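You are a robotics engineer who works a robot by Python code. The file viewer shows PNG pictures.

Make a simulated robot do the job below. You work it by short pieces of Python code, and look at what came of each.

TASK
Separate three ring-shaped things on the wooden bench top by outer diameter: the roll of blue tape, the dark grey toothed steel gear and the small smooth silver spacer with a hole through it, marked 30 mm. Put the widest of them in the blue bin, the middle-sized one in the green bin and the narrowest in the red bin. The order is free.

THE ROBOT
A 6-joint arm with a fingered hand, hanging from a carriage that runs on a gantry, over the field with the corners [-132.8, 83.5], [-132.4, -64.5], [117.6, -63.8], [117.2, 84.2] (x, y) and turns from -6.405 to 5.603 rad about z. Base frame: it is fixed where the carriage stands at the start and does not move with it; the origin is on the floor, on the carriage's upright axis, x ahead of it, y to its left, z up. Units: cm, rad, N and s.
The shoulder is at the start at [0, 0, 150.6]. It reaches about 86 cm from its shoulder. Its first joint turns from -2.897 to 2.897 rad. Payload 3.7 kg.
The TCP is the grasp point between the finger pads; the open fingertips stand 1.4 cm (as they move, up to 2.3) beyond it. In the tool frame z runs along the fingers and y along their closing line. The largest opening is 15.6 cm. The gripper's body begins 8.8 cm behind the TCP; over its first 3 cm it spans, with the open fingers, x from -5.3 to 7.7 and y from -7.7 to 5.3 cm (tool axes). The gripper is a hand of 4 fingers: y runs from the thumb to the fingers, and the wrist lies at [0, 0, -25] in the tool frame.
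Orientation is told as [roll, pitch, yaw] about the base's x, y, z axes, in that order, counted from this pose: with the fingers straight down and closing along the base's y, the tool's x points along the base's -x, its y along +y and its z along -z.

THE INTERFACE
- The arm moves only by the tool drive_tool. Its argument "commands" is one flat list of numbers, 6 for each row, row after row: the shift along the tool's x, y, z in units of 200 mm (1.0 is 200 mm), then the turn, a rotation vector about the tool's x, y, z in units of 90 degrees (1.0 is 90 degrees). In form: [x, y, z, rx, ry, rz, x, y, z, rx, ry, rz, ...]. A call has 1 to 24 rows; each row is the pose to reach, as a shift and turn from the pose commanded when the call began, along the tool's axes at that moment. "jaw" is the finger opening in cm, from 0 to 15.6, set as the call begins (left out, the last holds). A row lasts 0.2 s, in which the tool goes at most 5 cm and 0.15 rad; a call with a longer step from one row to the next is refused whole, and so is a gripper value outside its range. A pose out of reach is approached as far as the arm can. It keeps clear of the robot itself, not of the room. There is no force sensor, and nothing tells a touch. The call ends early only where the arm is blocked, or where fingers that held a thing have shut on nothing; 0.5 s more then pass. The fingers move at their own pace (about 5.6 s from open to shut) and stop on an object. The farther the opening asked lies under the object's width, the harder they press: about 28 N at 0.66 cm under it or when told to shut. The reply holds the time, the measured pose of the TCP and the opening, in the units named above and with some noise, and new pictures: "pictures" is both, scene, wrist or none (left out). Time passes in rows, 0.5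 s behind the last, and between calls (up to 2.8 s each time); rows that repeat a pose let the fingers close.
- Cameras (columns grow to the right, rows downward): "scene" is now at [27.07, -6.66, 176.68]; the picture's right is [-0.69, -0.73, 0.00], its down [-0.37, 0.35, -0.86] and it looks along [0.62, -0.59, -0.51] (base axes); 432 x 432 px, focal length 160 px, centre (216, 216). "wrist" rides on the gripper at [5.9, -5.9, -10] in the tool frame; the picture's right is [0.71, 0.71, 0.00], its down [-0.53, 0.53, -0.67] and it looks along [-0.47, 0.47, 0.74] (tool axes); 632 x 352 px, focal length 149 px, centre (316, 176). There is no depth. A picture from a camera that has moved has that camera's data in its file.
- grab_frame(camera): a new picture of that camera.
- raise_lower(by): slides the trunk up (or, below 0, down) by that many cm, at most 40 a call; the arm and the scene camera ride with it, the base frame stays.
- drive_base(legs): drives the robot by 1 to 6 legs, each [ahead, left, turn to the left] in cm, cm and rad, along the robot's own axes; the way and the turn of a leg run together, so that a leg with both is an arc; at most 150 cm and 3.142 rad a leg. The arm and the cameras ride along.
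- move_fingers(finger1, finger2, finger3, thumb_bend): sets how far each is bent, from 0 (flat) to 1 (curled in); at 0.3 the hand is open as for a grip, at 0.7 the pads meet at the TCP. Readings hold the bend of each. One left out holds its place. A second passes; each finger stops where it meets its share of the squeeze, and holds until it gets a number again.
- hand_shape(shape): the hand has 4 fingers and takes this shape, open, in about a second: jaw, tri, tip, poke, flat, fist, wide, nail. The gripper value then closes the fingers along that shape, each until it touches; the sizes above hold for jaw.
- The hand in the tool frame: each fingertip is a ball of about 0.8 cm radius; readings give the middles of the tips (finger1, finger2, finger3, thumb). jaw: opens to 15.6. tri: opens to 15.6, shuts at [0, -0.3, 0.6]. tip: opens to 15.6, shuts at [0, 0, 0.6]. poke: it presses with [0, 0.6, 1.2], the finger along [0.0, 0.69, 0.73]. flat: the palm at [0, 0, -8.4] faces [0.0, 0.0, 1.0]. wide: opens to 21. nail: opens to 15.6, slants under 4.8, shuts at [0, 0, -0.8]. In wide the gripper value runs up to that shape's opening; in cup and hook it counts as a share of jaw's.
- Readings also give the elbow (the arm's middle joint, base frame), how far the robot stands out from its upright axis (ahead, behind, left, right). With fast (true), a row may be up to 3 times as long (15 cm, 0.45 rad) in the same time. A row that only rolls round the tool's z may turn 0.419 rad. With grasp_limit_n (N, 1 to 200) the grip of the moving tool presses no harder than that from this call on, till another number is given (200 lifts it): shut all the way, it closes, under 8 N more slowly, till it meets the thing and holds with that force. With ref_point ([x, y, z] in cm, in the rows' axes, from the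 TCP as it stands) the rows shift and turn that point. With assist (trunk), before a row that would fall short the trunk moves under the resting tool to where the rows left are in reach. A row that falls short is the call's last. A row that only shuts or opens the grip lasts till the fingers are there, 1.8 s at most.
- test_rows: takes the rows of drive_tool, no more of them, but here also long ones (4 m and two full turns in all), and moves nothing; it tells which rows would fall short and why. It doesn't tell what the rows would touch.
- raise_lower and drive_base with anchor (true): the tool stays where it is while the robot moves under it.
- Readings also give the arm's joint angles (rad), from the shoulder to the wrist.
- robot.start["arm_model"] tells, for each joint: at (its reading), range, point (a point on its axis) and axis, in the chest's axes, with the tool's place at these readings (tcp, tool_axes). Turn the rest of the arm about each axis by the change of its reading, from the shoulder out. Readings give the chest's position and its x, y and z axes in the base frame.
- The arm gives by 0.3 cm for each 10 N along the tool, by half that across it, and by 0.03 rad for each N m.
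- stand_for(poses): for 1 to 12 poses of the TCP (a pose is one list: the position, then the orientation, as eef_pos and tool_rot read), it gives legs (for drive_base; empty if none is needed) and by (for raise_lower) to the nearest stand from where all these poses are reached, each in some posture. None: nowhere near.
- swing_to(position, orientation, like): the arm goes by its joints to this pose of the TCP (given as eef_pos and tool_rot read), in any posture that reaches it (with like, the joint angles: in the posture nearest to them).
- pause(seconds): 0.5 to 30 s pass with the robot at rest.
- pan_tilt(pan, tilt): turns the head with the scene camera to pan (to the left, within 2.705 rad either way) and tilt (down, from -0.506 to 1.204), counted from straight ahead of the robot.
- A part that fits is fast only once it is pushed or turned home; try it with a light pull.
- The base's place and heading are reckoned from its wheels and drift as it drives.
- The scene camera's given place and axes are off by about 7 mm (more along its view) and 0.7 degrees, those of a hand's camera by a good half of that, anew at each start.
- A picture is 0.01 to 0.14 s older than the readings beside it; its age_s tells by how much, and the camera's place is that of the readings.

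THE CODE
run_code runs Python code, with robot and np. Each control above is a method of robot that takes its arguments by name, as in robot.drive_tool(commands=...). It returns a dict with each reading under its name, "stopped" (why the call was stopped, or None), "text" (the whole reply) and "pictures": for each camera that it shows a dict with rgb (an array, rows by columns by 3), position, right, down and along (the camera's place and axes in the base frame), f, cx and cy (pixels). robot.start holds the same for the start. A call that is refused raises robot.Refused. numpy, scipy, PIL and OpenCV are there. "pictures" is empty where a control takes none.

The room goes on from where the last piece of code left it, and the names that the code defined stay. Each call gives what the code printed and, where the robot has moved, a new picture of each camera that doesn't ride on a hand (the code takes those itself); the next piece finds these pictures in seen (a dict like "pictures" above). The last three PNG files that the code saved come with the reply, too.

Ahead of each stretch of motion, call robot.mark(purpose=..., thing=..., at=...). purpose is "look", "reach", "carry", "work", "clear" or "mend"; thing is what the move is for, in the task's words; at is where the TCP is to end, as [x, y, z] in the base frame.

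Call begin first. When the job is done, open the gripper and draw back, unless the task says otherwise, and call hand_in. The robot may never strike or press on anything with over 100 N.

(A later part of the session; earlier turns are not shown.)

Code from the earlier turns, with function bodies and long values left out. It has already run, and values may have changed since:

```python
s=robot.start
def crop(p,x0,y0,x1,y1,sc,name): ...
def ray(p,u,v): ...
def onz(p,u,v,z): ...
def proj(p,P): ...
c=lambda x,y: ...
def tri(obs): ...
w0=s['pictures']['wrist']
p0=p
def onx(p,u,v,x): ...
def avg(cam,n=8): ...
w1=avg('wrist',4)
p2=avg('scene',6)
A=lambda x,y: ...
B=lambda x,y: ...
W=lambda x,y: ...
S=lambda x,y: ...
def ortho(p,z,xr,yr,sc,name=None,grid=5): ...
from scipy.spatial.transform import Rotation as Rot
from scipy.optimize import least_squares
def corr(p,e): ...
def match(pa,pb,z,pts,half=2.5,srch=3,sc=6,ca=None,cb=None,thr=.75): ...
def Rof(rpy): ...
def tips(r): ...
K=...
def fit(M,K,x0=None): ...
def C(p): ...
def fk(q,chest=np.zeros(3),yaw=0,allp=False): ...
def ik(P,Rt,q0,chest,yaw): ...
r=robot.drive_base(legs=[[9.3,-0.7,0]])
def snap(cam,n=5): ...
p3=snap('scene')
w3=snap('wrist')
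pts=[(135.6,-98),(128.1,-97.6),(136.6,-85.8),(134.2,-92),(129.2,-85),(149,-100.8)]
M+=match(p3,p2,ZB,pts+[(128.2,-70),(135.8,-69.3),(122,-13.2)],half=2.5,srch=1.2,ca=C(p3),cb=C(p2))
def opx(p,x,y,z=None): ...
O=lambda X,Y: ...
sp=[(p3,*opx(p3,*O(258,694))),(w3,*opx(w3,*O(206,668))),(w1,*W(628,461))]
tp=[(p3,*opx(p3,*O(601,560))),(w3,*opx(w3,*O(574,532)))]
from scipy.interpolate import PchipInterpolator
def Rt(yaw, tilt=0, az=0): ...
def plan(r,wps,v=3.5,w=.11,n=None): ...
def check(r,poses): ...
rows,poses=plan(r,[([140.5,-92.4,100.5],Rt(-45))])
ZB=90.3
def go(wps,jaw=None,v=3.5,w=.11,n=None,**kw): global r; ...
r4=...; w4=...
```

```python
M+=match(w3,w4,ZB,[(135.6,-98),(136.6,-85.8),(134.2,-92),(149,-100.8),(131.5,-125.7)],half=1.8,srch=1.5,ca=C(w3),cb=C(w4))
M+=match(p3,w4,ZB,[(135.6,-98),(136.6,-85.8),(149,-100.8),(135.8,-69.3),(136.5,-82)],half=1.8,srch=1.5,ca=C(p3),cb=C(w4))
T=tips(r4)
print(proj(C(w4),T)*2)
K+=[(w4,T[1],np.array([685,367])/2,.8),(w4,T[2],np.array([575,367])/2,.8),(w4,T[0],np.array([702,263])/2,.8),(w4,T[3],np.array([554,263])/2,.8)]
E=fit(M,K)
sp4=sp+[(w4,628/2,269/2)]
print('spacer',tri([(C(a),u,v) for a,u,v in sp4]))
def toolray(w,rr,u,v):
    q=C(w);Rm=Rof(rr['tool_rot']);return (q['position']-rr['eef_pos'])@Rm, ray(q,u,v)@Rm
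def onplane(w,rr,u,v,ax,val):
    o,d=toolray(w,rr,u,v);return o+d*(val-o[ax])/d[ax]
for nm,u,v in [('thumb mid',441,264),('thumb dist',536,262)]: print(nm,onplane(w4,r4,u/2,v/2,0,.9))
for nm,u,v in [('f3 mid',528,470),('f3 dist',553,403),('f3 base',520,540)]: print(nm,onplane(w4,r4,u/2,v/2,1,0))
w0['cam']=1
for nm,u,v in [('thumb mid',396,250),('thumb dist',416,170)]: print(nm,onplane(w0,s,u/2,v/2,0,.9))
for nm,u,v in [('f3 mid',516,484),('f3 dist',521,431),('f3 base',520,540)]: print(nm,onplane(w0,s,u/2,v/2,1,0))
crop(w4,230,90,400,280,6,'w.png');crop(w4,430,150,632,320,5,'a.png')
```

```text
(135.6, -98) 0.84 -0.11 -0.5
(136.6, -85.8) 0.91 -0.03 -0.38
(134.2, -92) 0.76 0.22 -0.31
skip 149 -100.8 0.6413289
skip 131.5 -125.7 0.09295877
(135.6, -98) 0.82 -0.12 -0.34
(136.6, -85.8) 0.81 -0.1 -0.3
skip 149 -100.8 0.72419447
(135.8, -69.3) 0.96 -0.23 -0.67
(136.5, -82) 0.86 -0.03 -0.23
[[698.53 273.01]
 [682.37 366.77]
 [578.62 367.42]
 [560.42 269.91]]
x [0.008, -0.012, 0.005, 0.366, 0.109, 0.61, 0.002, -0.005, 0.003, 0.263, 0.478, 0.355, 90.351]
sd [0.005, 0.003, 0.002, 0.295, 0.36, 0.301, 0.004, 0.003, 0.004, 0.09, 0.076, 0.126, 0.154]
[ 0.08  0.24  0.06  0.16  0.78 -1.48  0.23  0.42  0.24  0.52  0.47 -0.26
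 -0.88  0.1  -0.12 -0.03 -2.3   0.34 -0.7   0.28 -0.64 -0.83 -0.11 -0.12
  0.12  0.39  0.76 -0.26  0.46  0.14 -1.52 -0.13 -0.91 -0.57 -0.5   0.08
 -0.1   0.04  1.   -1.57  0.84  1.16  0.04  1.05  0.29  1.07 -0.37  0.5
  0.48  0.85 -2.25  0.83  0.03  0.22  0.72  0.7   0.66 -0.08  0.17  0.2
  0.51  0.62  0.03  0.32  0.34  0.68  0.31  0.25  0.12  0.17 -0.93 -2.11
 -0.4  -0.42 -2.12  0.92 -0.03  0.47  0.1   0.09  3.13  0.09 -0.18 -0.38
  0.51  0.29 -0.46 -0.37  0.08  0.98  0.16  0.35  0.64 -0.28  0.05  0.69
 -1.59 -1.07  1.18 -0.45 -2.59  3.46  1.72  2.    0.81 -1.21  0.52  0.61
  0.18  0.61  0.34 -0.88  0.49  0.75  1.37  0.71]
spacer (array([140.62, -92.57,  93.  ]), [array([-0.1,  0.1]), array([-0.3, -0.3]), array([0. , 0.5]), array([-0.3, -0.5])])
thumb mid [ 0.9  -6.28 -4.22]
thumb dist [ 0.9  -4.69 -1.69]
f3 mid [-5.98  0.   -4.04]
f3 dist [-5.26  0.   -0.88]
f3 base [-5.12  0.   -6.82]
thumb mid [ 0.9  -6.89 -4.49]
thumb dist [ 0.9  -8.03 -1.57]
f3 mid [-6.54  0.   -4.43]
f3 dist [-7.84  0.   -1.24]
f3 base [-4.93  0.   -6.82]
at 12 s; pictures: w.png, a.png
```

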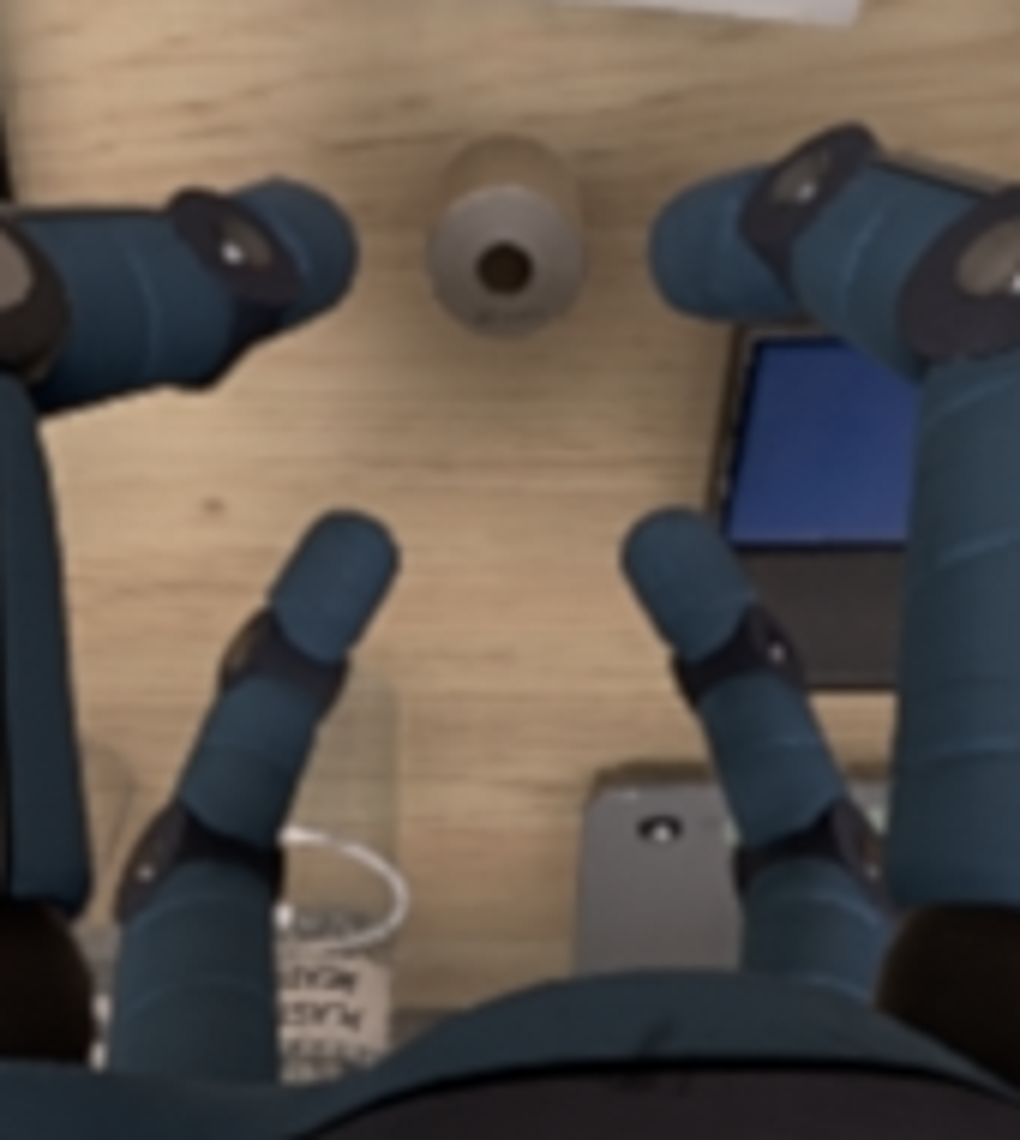

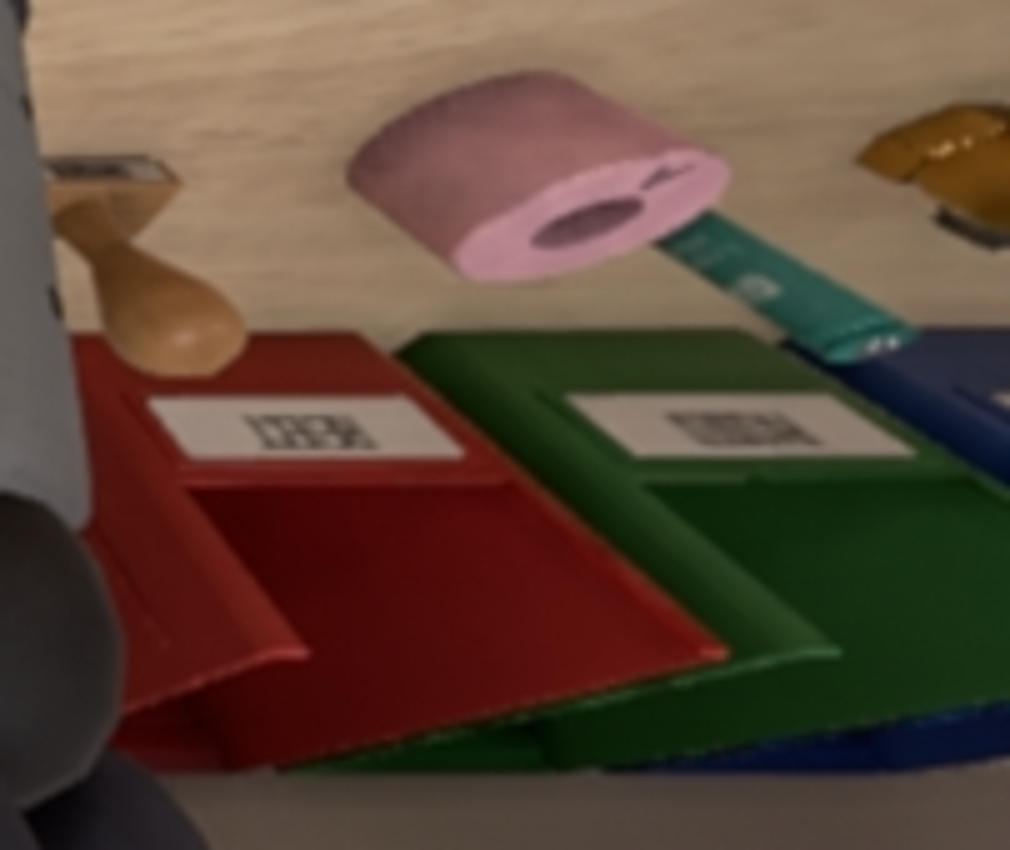

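```python
def fit2(M,K,sf=.02,sk=.02):
    def und(p,u,x):
        j=13+2*p['cam'];c0=np.array([p['cx'],p['cy']]);d=(np.array(u)-c0)/p['f']
        return c0+p['f']*d*(1+x[j]+x[j+1]*(d@d))
    def res(x):
        e=[x[0:6],x[6:12]];z=x[12];o=[];cache={}
        def C_(p):
            if id(p) not in cache: cache[id(p)]=corr(p,e[p['cam']])
            return cache[id(p)]
        for pa,ua,pb,ub in M:
            X=onz(C_(pb),*und(pb,ub,x),z);o+=list((proj(C_(pa),X)-und(pa,ua,x))/.4)
        for p_,X,u,sg in K: o+=list((proj(C_(p_),X)-und(p_,u,x))/sg)
        o+=list(x[0:3]/.01)+list(x[3:6]/[.6,.6,1.])+list(x[6:9]/.006)+list(x[9:12]/[.35,.35,.5])+list(x[13:]/[sf,sk,sf,sk])
        return np.array(o)
    x=np.zeros(17);x[12]=90.3
    so=least_squares(res,x,loss='soft_l1');J=so.jac
    print('x',np.round(so.x,3).tolist(),so.cost);print('sd',np.round(np.sqrt(np.diag(np.linalg.inv(J.T@J))),3).tolist())
    return so.x
fit2(M,K);fit2(M,K[:6]);fit2(M,[]);fit2(M,[],1e-5,1e-5)
K=K[:6]+[(a,b,c_,3.) for a,b,c_,d in K[6:]]
E=fit2(M,K,1e-5,1e-5)
print('spacer',tri([(C(a),u,v) for a,u,v in sp4]))
crop(p3,95,190,235,300,7,'a.png')
```

```text
x [0.007, -0.009, 0.004, 0.131, 0.016, -0.402, 0.003, -0.008, 0.002, 0.283, 0.495, 0.927, 90.411, -0.013, -0.004, 0.021, 0.027] 25.980294338075893
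sd [0.005, 0.004, 0.002, 0.338, 0.397, 0.651, 0.004, 0.004, 0.004, 0.074, 0.066, 0.209, 0.157, 0.008, 0.004, 0.01, 0.012]
x [0.003, -0.011, 0.002, 0.243, 0.033, -0.26, 0.002, -0.002, 0.002, 0.233, 0.367, 0.161, 90.422, -0.011, -0.005, 0.005, 0.008] 17.236847856001923
sd [0.005, 0.004, 0.002, 0.352, 0.384, 0.631, 0.004, 0.004, 0.004, 0.109, 0.099, 0.259, 0.159, 0.008, 0.004, 0.009, 0.01]
x [0.0, -0.013, -0.001, 0.22, 0.283, -0.299, 0.0, 0.002, -0.001, 0.256, -0.09, 0.107, 90.02, -0.013, -0.005, 0.003, 0.004] 13.679385964573775
sd [0.006, 0.005, 0.003, 0.388, 0.465, 0.728, 0.004, 0.005, 0.004, 0.223, 0.249, 0.347, 0.312, 0.009, 0.004, 0.01, 0.01]
x [0.002, -0.016, -0.001, 0.401, 0.396, 0.767, 0.0, 0.002, -0.001, 0.293, -0.101, 0.02, 89.981, -0.0, -0.0, 0.0, 0.0] 15.114867799314931
sd [0.006, 0.004, 0.003, 0.342, 0.419, 0.329, 0.004, 0.004, 0.004, 0.201, 0.249, 0.209, 0.302, 0.0, 0.0, 0.0, 0.0]
x [0.006, -0.013, 0.003, 0.425, 0.203, 0.686, 0.002, -0.002, 0.002, 0.227, 0.402, 0.079, 90.401, -0.0, -0.0, 0.0, 0.0] 21.57905508810976
sd [0.005, 0.003, 0.002, 0.303, 0.361, 0.302, 0.004, 0.003, 0.004, 0.099, 0.09, 0.132, 0.154, 0.0, 0.0, 0.0, 0.0]
spacer (array([140.45, -92.55,  93.05]), [array([-0.1,  0. ]), array([-0.2, -0.3]), array([0.1, 0.4]), array([-0.3, -0.4])])
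at 12 s; pictures: a.png
```

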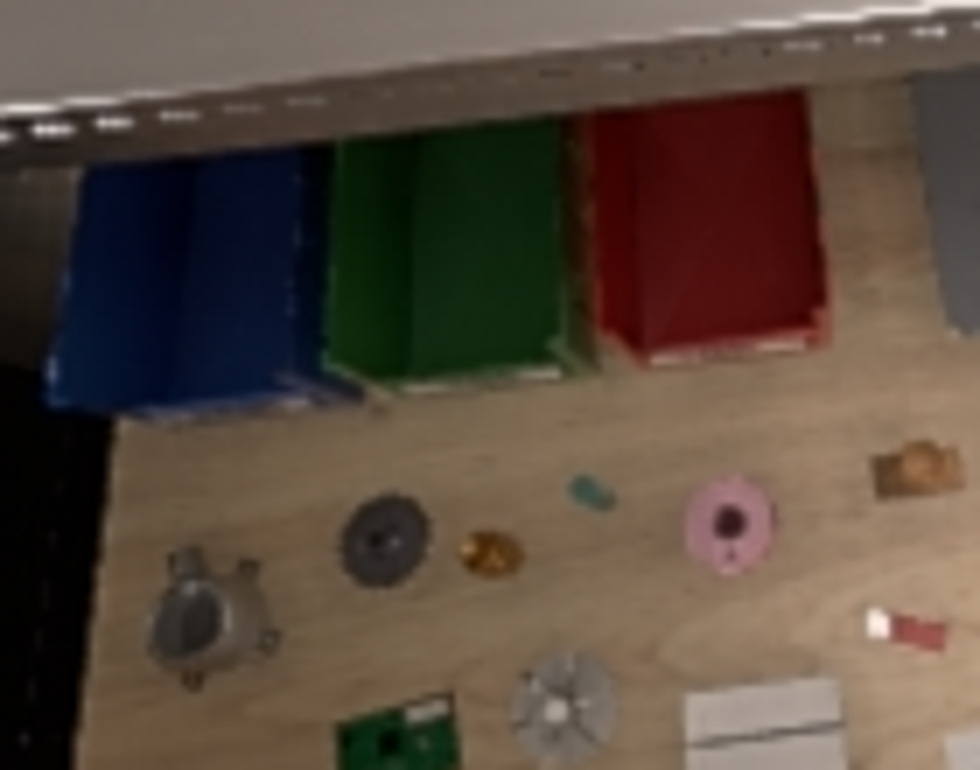

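```python
A3=lambda x,y:(95+x/7,190+y/7);W4=lambda x,y:(430+x/5,150+y/5)
for nm,a,b in [('red top right front',(820,310),(303,653)),('red top left front',(605,331),(724,653)),('green top right front',(553,341),(836,652)),('battery top',(583,490),(870,345)),('stamp knob',(922,463),(172,320)),('pink top',(730,522),(588,222))]:
    print(nm,tri([(C(p3),*A3(*a)),(C(w4),*W4(*b))]))
print('bin front bottom',onz(C(w4),*W4(360,333),90.35),onz(C(w4),*W4(415,333),90.35),onz(C(w4),*W4(740,330),90.35))
print('lip',onx(C(w4),*W4(350,484),162))
if go([([140.5,-92.55,92.4],Rt(-45))],jaw=5.0,v=2.0):
    w5=snap('wrist');crop(w5,230,90,400,240,6,'a.png')
    print(proj(C(w5),[140.45,-92.55,93.05]))
```

```text
red top right front (array([161.44, -64.37, 102.44]), [array([-0.2,  0.3]), array([-1.2,  0.5])])
red top left front (array([161.62, -50.83, 102.39]), [array([-0.3,  0.5]), array([-2.3,  0.6])])
green top right front (array([161.37, -47.59, 102.41]), [array([-0.3,  0.5]), array([-2.3,  0.6])])
battery top (array([153.13, -47.92,  96.31]), [array([-0. ,  0.1]), array([-0.2,  0.1])])
stamp knob (array([152.2 , -69.87,  96.09]), [array([-0.1,  0.3]), array([-0.9,  0.5])])
pink top (array([150.18, -56.94,  93.94]), [array([-0.1,  0.2]), array([-1. ,  0.5])])
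bin front bottom [161.62 -51.06  90.35] [161.62 -48.63  90.35] [161.41 -34.59  90.35]
lip [162.   -57.05  96.78]
None
t: 14.0
eef_pos: [140.49, -92.65, 92.54]
tool_rot: [0.0, -0.001, -0.78]
finger_gap: 5.19
shape: jaw
bend: [0.57, 0.57, 0.57, 0.57]
fingertips: [[3.24, -0.04, 0.66], [0.02, 3.28, 0.61], [-3.23, 0.02, 0.67], [0.02, -3.26, 0.63]]
joint angles: [0.88, 0.213, 0.0, 1.47, 0.0, -1.682, -1.688]
elbow: [123.85, -71.84, 117.93]
joints allow a turn about the tool's z of: [4.712, -1.396]
trunk travel left (down, up): [-57.3, 10.6]
robot x, y, heading: [116.92, -63.27, -0.022]
stands out: [29.7, 9.4, 9.4, 34.8]
chest position: [117.22, -63.42, 150.62]
chest axes: [[0.9998, -0.0179, 0.0], [0.0179, 0.9998, 0.0], [0.0, 0.0, 1.0]]
head pan, tilt: [-0.099, 1.199]
[315.03 168.54]
at 14 s; pictures: scene, a.png
```

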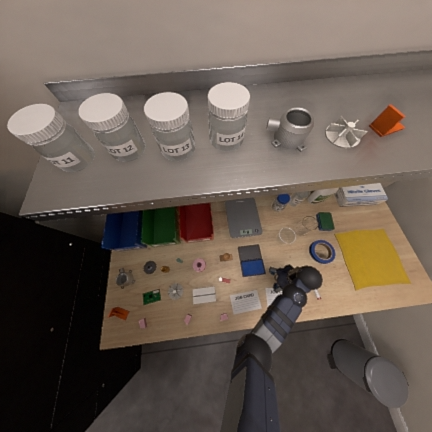

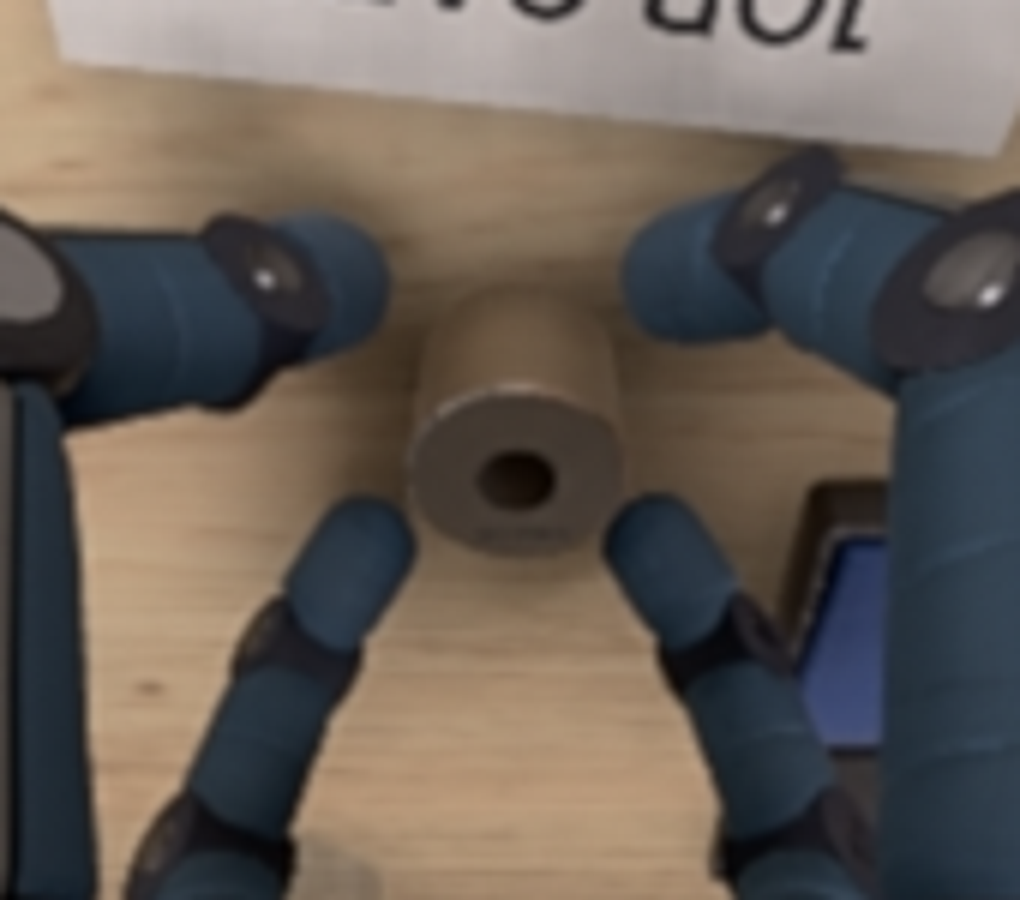

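```python
r=robot.drive_tool(commands=[0.]*6,jaw=0,grasp_limit_n=12);print(r['text'])
w6=snap('wrist');r6=r;crop(w6,230,90,400,240,6,'a.png')
crop(p0,100,145,225,200,9,'b.png');crop(p2,20,120,200,200,6,'c.png')
for z in (139,140,141,142,143): print(z,onz(C(p2),540/2.5,408/2.5,z),onz(C(p3),*A3(700,98),z))
p0['cam']=0
for x in (186,): print(onx(C(p0),*c(230,338),x),onx(C(p0),*c(630,247),x),onx(C(p0),*c(100,222),x),onx(C(p0),*c(668,135),x))
print(onz(C(p2),100/2.5,430/2.5,144),onz(C(p3),20,212,144))
```

```text
t: 16.1
eef_pos: [140.47, -92.64, 92.54]
tool_rot: [0.0, -0.001, -0.78]
finger_gap: 2.95
shape: jaw
bend: [0.63, 0.63, 0.63, 0.62]
fingertips: [[2.1, 0.01, 0.65], [-0.02, 2.2, 0.65], [-2.11, 0.05, 0.65], [0.01, -2.12, 0.51]]
joint angles: [0.88, 0.211, 0.0, 1.47, -0.002, -1.681, -1.686]
elbow: [124.07, -71.67, 117.93]
joints allow a turn about the tool's z of: [4.712, -1.396]
trunk travel left (down, up): [-57.3, 10.6]
robot x, y, heading: [116.92, -63.27, -0.022]
stands out: [29.5, 9.4, 9.4, 34.3]
chest position: [117.22, -63.42, 150.62]
chest axes: [[0.9998, -0.0179, 0.0], [0.0179, 0.9998, 0.0], [0.0, 0.0, 1.0]]
head pan, tilt: [-0.099, 1.199]
139 [160.45 -66.9  139.  ] [158.9  -61.72 139.  ]
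140 [159.62 -66.82 140.  ] [158.39 -61.82 140.  ]
141 [158.78 -66.73 141.  ] [157.89 -61.92 141.  ]
142 [157.95 -66.65 142.  ] [157.39 -62.02 142.  ]
143 [157.12 -66.57 143.  ] [156.89 -62.13 143.  ]
[186.   -43.09 125.37] [ 186.   -119.1   125.06] [186.   -31.59 144.92] [ 186.   -130.18  144.9 ]
[158.66 -30.38 144.  ] [158.71 -29.98 144.  ]
at 16 s; pictures: scene, a.png, b.png, c.png
```

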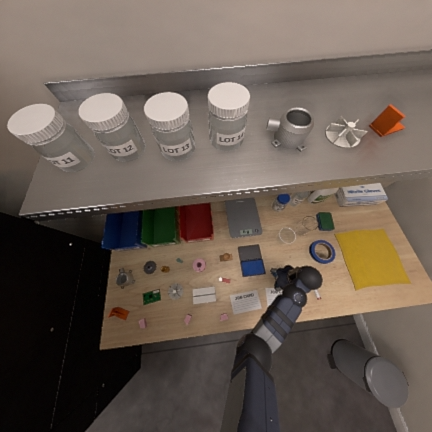

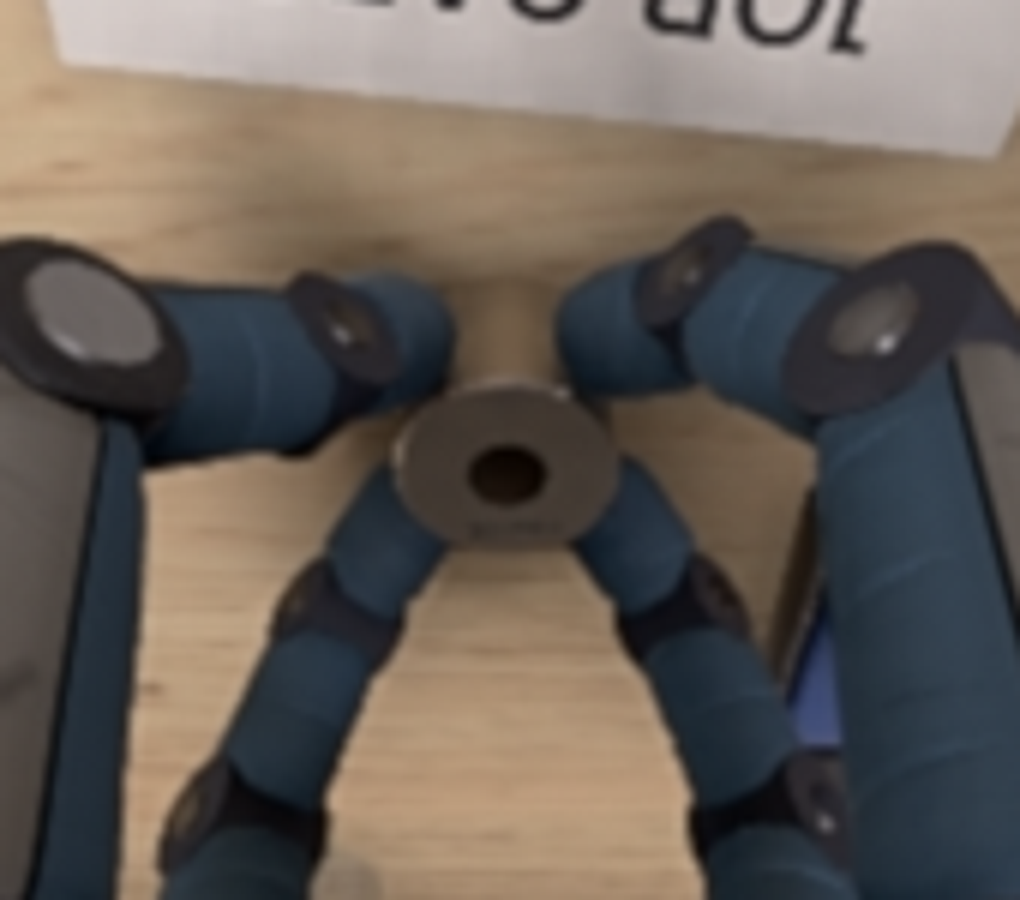

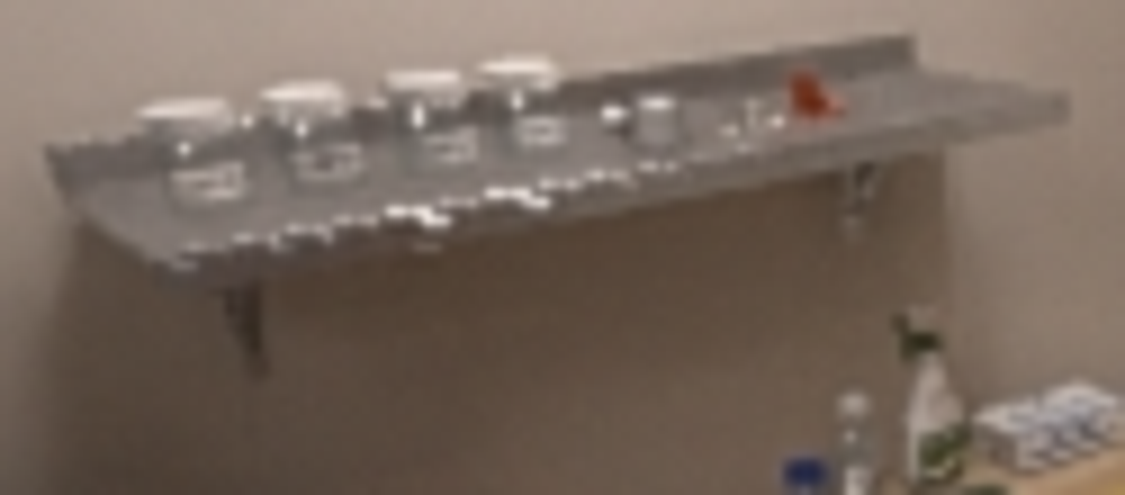

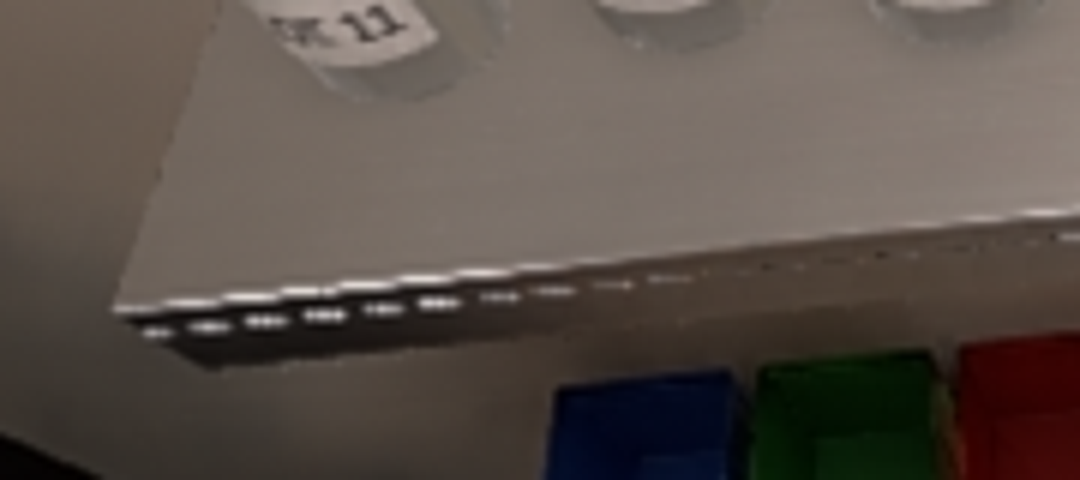

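```python
def hand_spheres(gap):
    rt=gap/2+.8
    mid=np.interp(gap,[0,6,10.6,15.6],[5.3,6.3,6.9,6.9]);dis=np.interp(gap,[0,6,10.6,15.6],[3,5.3,6.9,8.0])
    ch=np.array([[4,-8.7,1.25],[mid,-4.3,1.2],[dis,-1.2,1.0],[rt,.62,.85]])
    pts=np.concatenate([np.linspace(ch[i],ch[i+1],5) for i in range(3)]);o=[]
    for a in range(4):
        d=np.array([np.cos(a*np.pi/2),np.sin(a*np.pi/2)]);o+=[[*(d*q[0]),q[1],q[2]] for q in pts]
    for a in np.arange(12)*np.pi/6: o+=[[3.8*np.cos(a),3.8*np.sin(a),z,1.5] for z in(-9.8,-12)]
    o+=[[5.9,-5.9,-10.3,2.3],[0,0,-25,5],[0,0,-18,4]]
    return np.array(o)
BY=dict(red=-57.6,green=-40.9,blue=-24.1);BX=[161.5,184.8]
def obstacles():
    bx={}
    for k,y in BY.items():
        bx[k+'L']=([BX[0],y+6.5,90],[BX[1],y+7.2,102.5]);bx[k+'R']=([BX[0],y-7.2,90],[BX[1],y-6.5,102.5])
        bx[k+'F']=([BX[0],y-7,90],[BX[0]+.6,y+7,96.9]);bx[k+'B']=([BX[1]-.5,y-7,90],[BX[1],y+7,102.5])
    bx['shelf']=([158.5,-132,139.3],[187,-30,146])
    for i,t in enumerate(np.linspace(0,1,8)): bx['bracket%d'%i]=([165+20*t,-44,141-17*t],[187,-41,142])
    bx['pad']=([142.8,-87.4,90],[157,-76,91.6]);bx['sponge']=([159.5,-127,90],[169.5,-119.5,93.8]);bx['pcb']=([136.4,-38.5,90],[142.2,-30,91.5]);bx['marker']=([129.5,-109,90],[143.3,-105.5,92.2])
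    cy=dict(stamp=(152.2,-69.9,3,97.3),pink=(150.4,-56.9,3.2,94.2),batt=(153.3,-47.9,1,96.6),brass=(150.4,-41,1.9,96.5),pump=(148.2,-22.3,3.6,98),beaker=(158.5,-99.2,4.1,98),glass=(162.5,-110,4,101.5),imp=(140.2,-45,3.5,93.5))
    return bx,cy
def clear(poses,gap,extra=None,top=4):
    H=hand_spheres(gap)
    if extra is not None: H=np.r_[H,extra]
    bx,cy=obstacles();best={}
    ps=[]
    for (a,Ra),(b,Rb) in zip(poses[:-1],poses[1:]): ps+=[(a+(b-a)*t,Ra) for t in(0,.33,.66)]
    ps.append(poses[-1])
    for i,(P,Rm) in enumerate(ps):
        X=H[:,:3]@Rm.T+P
        for k,(a,b) in bx.items():
            d=(np.linalg.norm(np.maximum(0,np.maximum(np.array(a)-X,X-np.array(b))),axis=1)-H[:,3]).min()
            if d<best.get(k,(99,))[0]: best[k]=(round(float(d),2),i//3)
        for k,(x,y,rr,z) in cy.items():
            d=(np.hypot(np.maximum(0,np.hypot(X[:,0]-x,X[:,1]-y)-rr),np.maximum(0,X[:,2]-z))-H[:,3]).min()
            if d<best.get(k,(99,))[0]: best[k]=(round(float(d),2),i//3)
    o=sorted(best.items(),key=lambda a:a[1])[:top];print(o);return o[0][1][0]
wps=[([140.6,-92.5,97],Rt(-45)),([144,-86,102.5],Rt(-45,6,-40)),([151,-69,104],Rt(-45,10,-10)),([158,-59,104.3],Rt(-45,6,5)),([165,-57.6,104.3],Rt(-45)),([170.5,-57.6,103.5],Rt(-45))]
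rows,poses=plan(r,wps)
if clear(poses,3,[[0,0,1,2.]])>1.2:
    robot.mark(purpose="carry",thing="the small silver spacer to the red bin",at=[170.5,-57.6,93])
    if go(wps):
        w7=snap('wrist');p7=snap('scene');r7=r
        crop(w7,0,0,632,352,2,'w.png');crop(p7,130,170,270,290,7,'a.png')
```

```text
[('redR', (2.86, 13)), ('pad', (3.06, 0)), ('redL', (3.19, 18)), ('stamp', (3.59, 8))]
None
t: 20.4
eef_pos: [170.19, -57.72, 103.51]
tool_rot: [0.001, 0.007, -0.786]
finger_gap: 2.94
shape: jaw
bend: [0.64, 0.63, 0.63, 0.62]
fingertips: [[2.1, 0.01, 0.65], [-0.06, 2.07, 0.63], [-2.11, 0.05, 0.65], [0.01, -2.12, 0.51]]
joint angles: [-0.133, 0.799, 0.0, 0.866, 0.058, -1.67, -0.728]
elbow: [143.75, -60.22, 129.45]
joints allow a turn about the tool's z of: [3.84, -2.269]
trunk travel left (down, up): [-57.3, 10.6]
robot x, y, heading: [116.92, -63.27, -0.022]
stands out: [58.5, 9.4, 12.2, 9.4]
chest position: [117.21, -63.42, 150.62]
chest axes: [[0.9998, -0.0179, -0.0001], [0.0179, 0.9998, 0.0], [0.0001, 0.0, 1.0]]
head pan, tilt: [-0.099, 1.199]
at 20 s; pictures: scene, w.png, a.png
```

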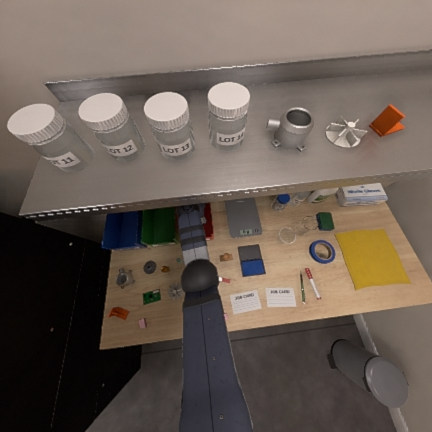

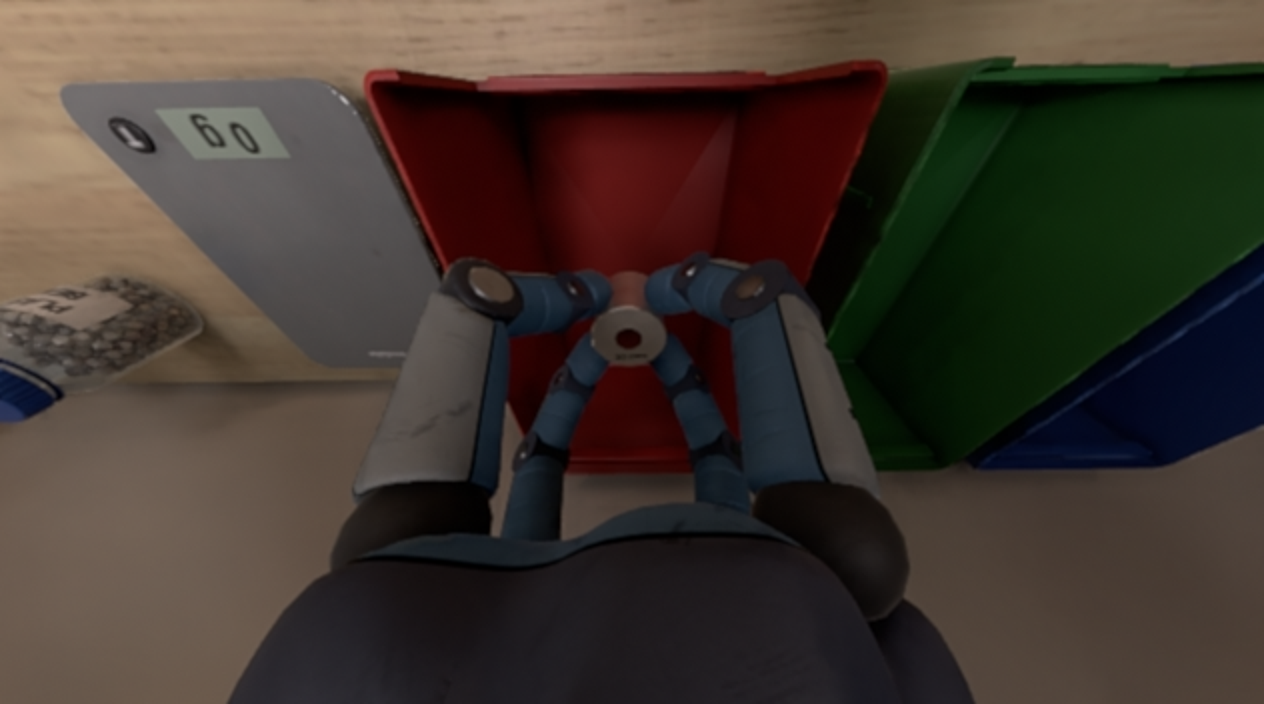

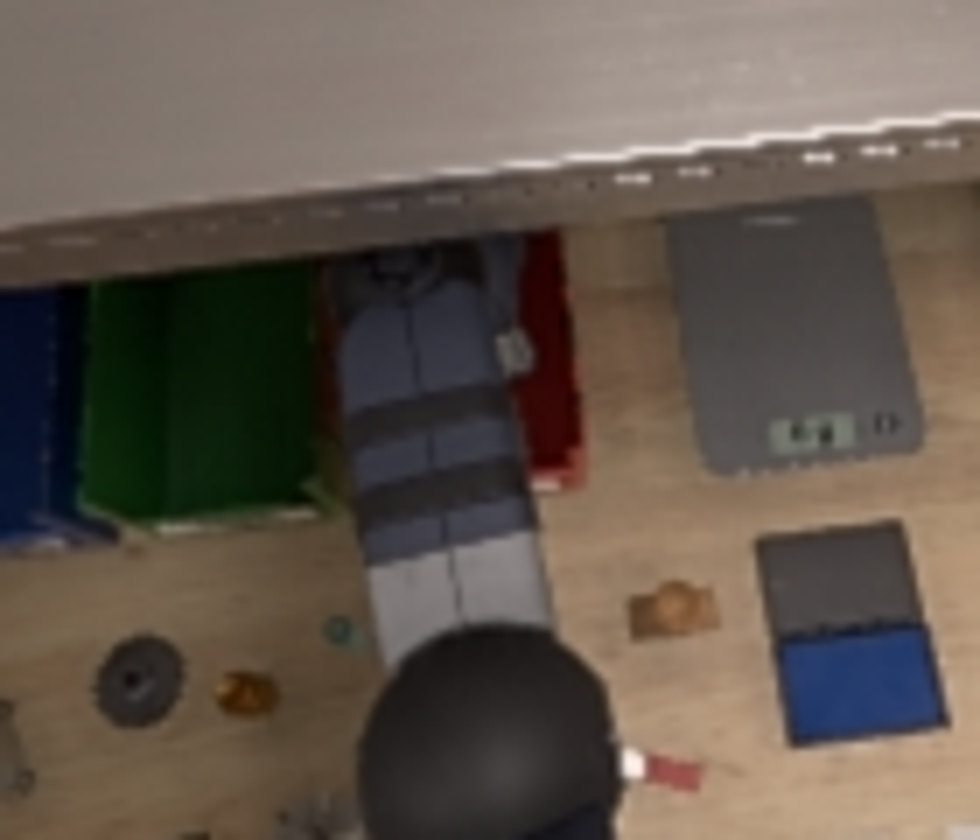

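```python
def bright(p,g=.6):
    q=dict(p);q['rgb']=255*(np.clip(p['rgb'],0,255)/255)**g;return q
ortho(bright(C(w7)),102.4,(158,188),(-70,-30),28,'a.png',grid=2)
ortho(bright(C(w7)),90.7,(158,188),(-70,-30),28,'b.png',grid=2)
crop(bright(w7),170,15,520,200,3.5,'w.png')
print(tri([(C(w7),385/2,72/2),(C(w4),*W4(303,653))]),tri([(C(w7),872/2,63/2),(C(w4),*W4(724,653))]))
```

```text
(array([161.79, -64.02, 102.39]), [array([ 1.5, -3.1]), array([-0.9,  0.7])]) (array([161.67, -50.58, 102.26]), [array([ 3.9, -3.4]), array([-2.1, -0.3])])
at 20 s; pictures: a.png, b.png, w.png
```

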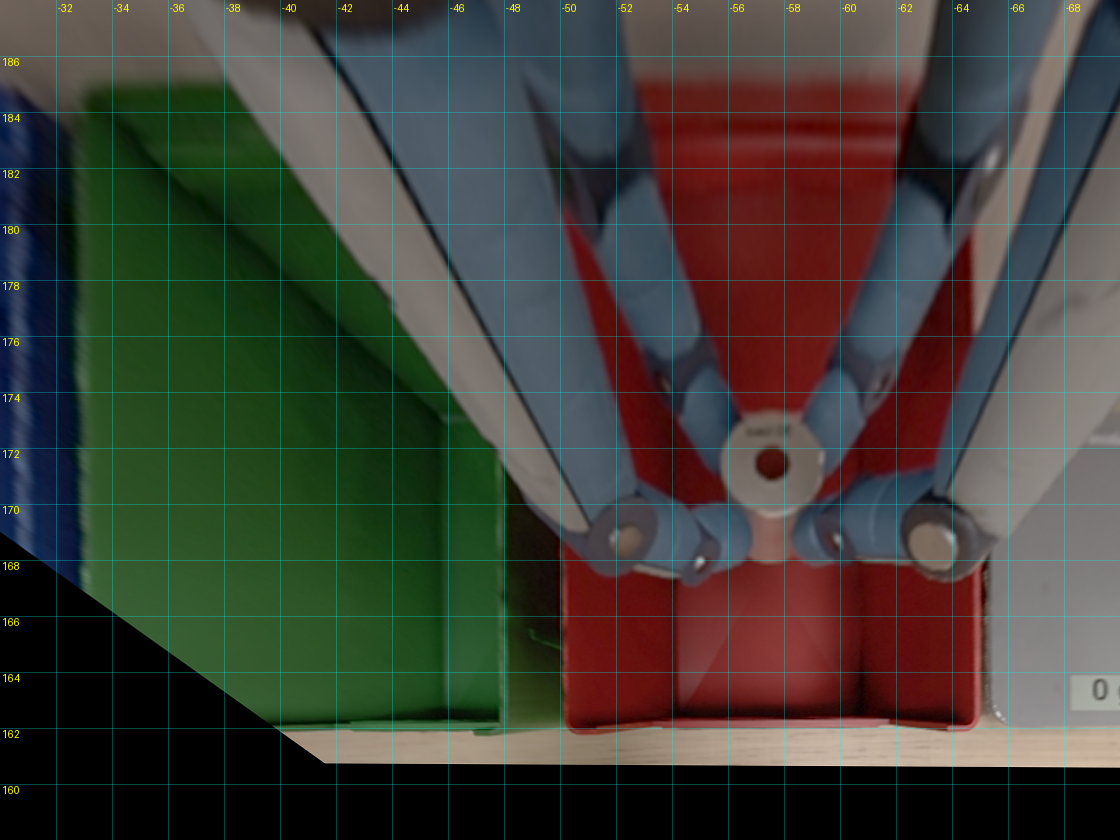

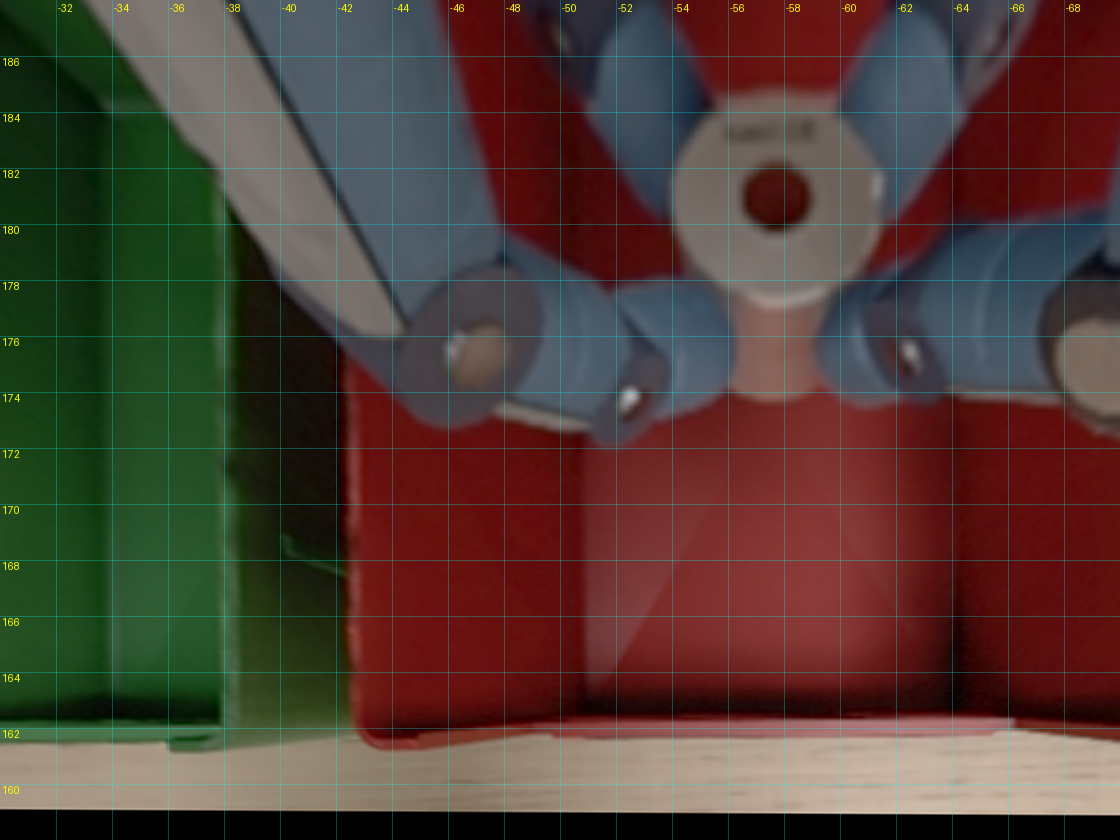

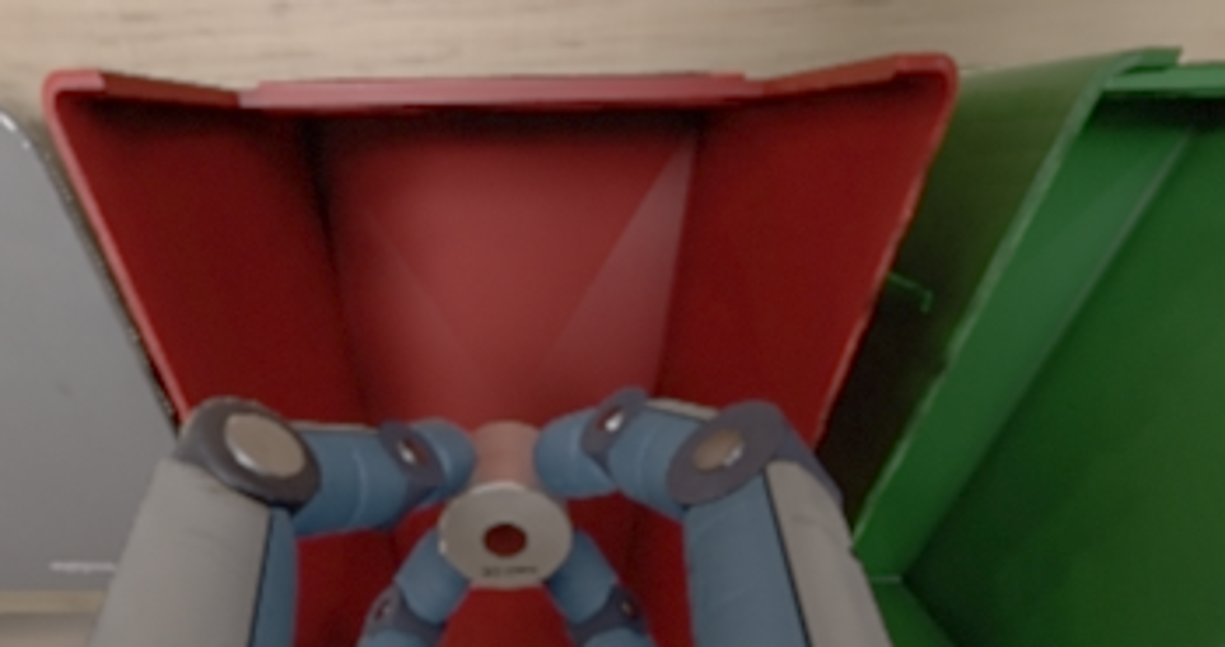

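```python
r=robot.raise_lower(by=-10.65);print(r['stopped'],r['text'])
w8=snap('wrist');r8=r
crop(bright(w8),0,0,632,352,2,'w.png');crop(bright(w8),230,90,400,240,6,'a.png')
```

```text
None t: 22.1
eef_pos: [170.38, -57.8, 92.88]
tool_rot: [0.001, 0.005, -0.788]
finger_gap: 2.95
shape: jaw
bend: [0.64, 0.63, 0.64, 0.62]
fingertips: [[2.1, 0.01, 0.65], [-0.06, 2.07, 0.63], [-2.11, 0.05, 0.65], [0.01, -2.12, 0.51]]
joint angles: [-0.131, 0.796, 0.0, 0.876, 0.052, -1.672, -0.721]
elbow: [143.41, -60.55, 118.98]
trunk travel left (down, up): [-46.6, 21.3]
robot x, y, heading: [116.92, -63.27, -0.022]
stands out: [58.5, 9.4, 12.2, 9.4]
chest position: [117.19, -63.54, 139.91]
chest axes: [[0.9998, -0.0179, 0.0], [0.0179, 0.9998, 0.0], [0.0, 0.0, 1.0]]
head pan, tilt: [-0.099, 1.199]
at 22 s; pictures: scene, w.png, a.png
```

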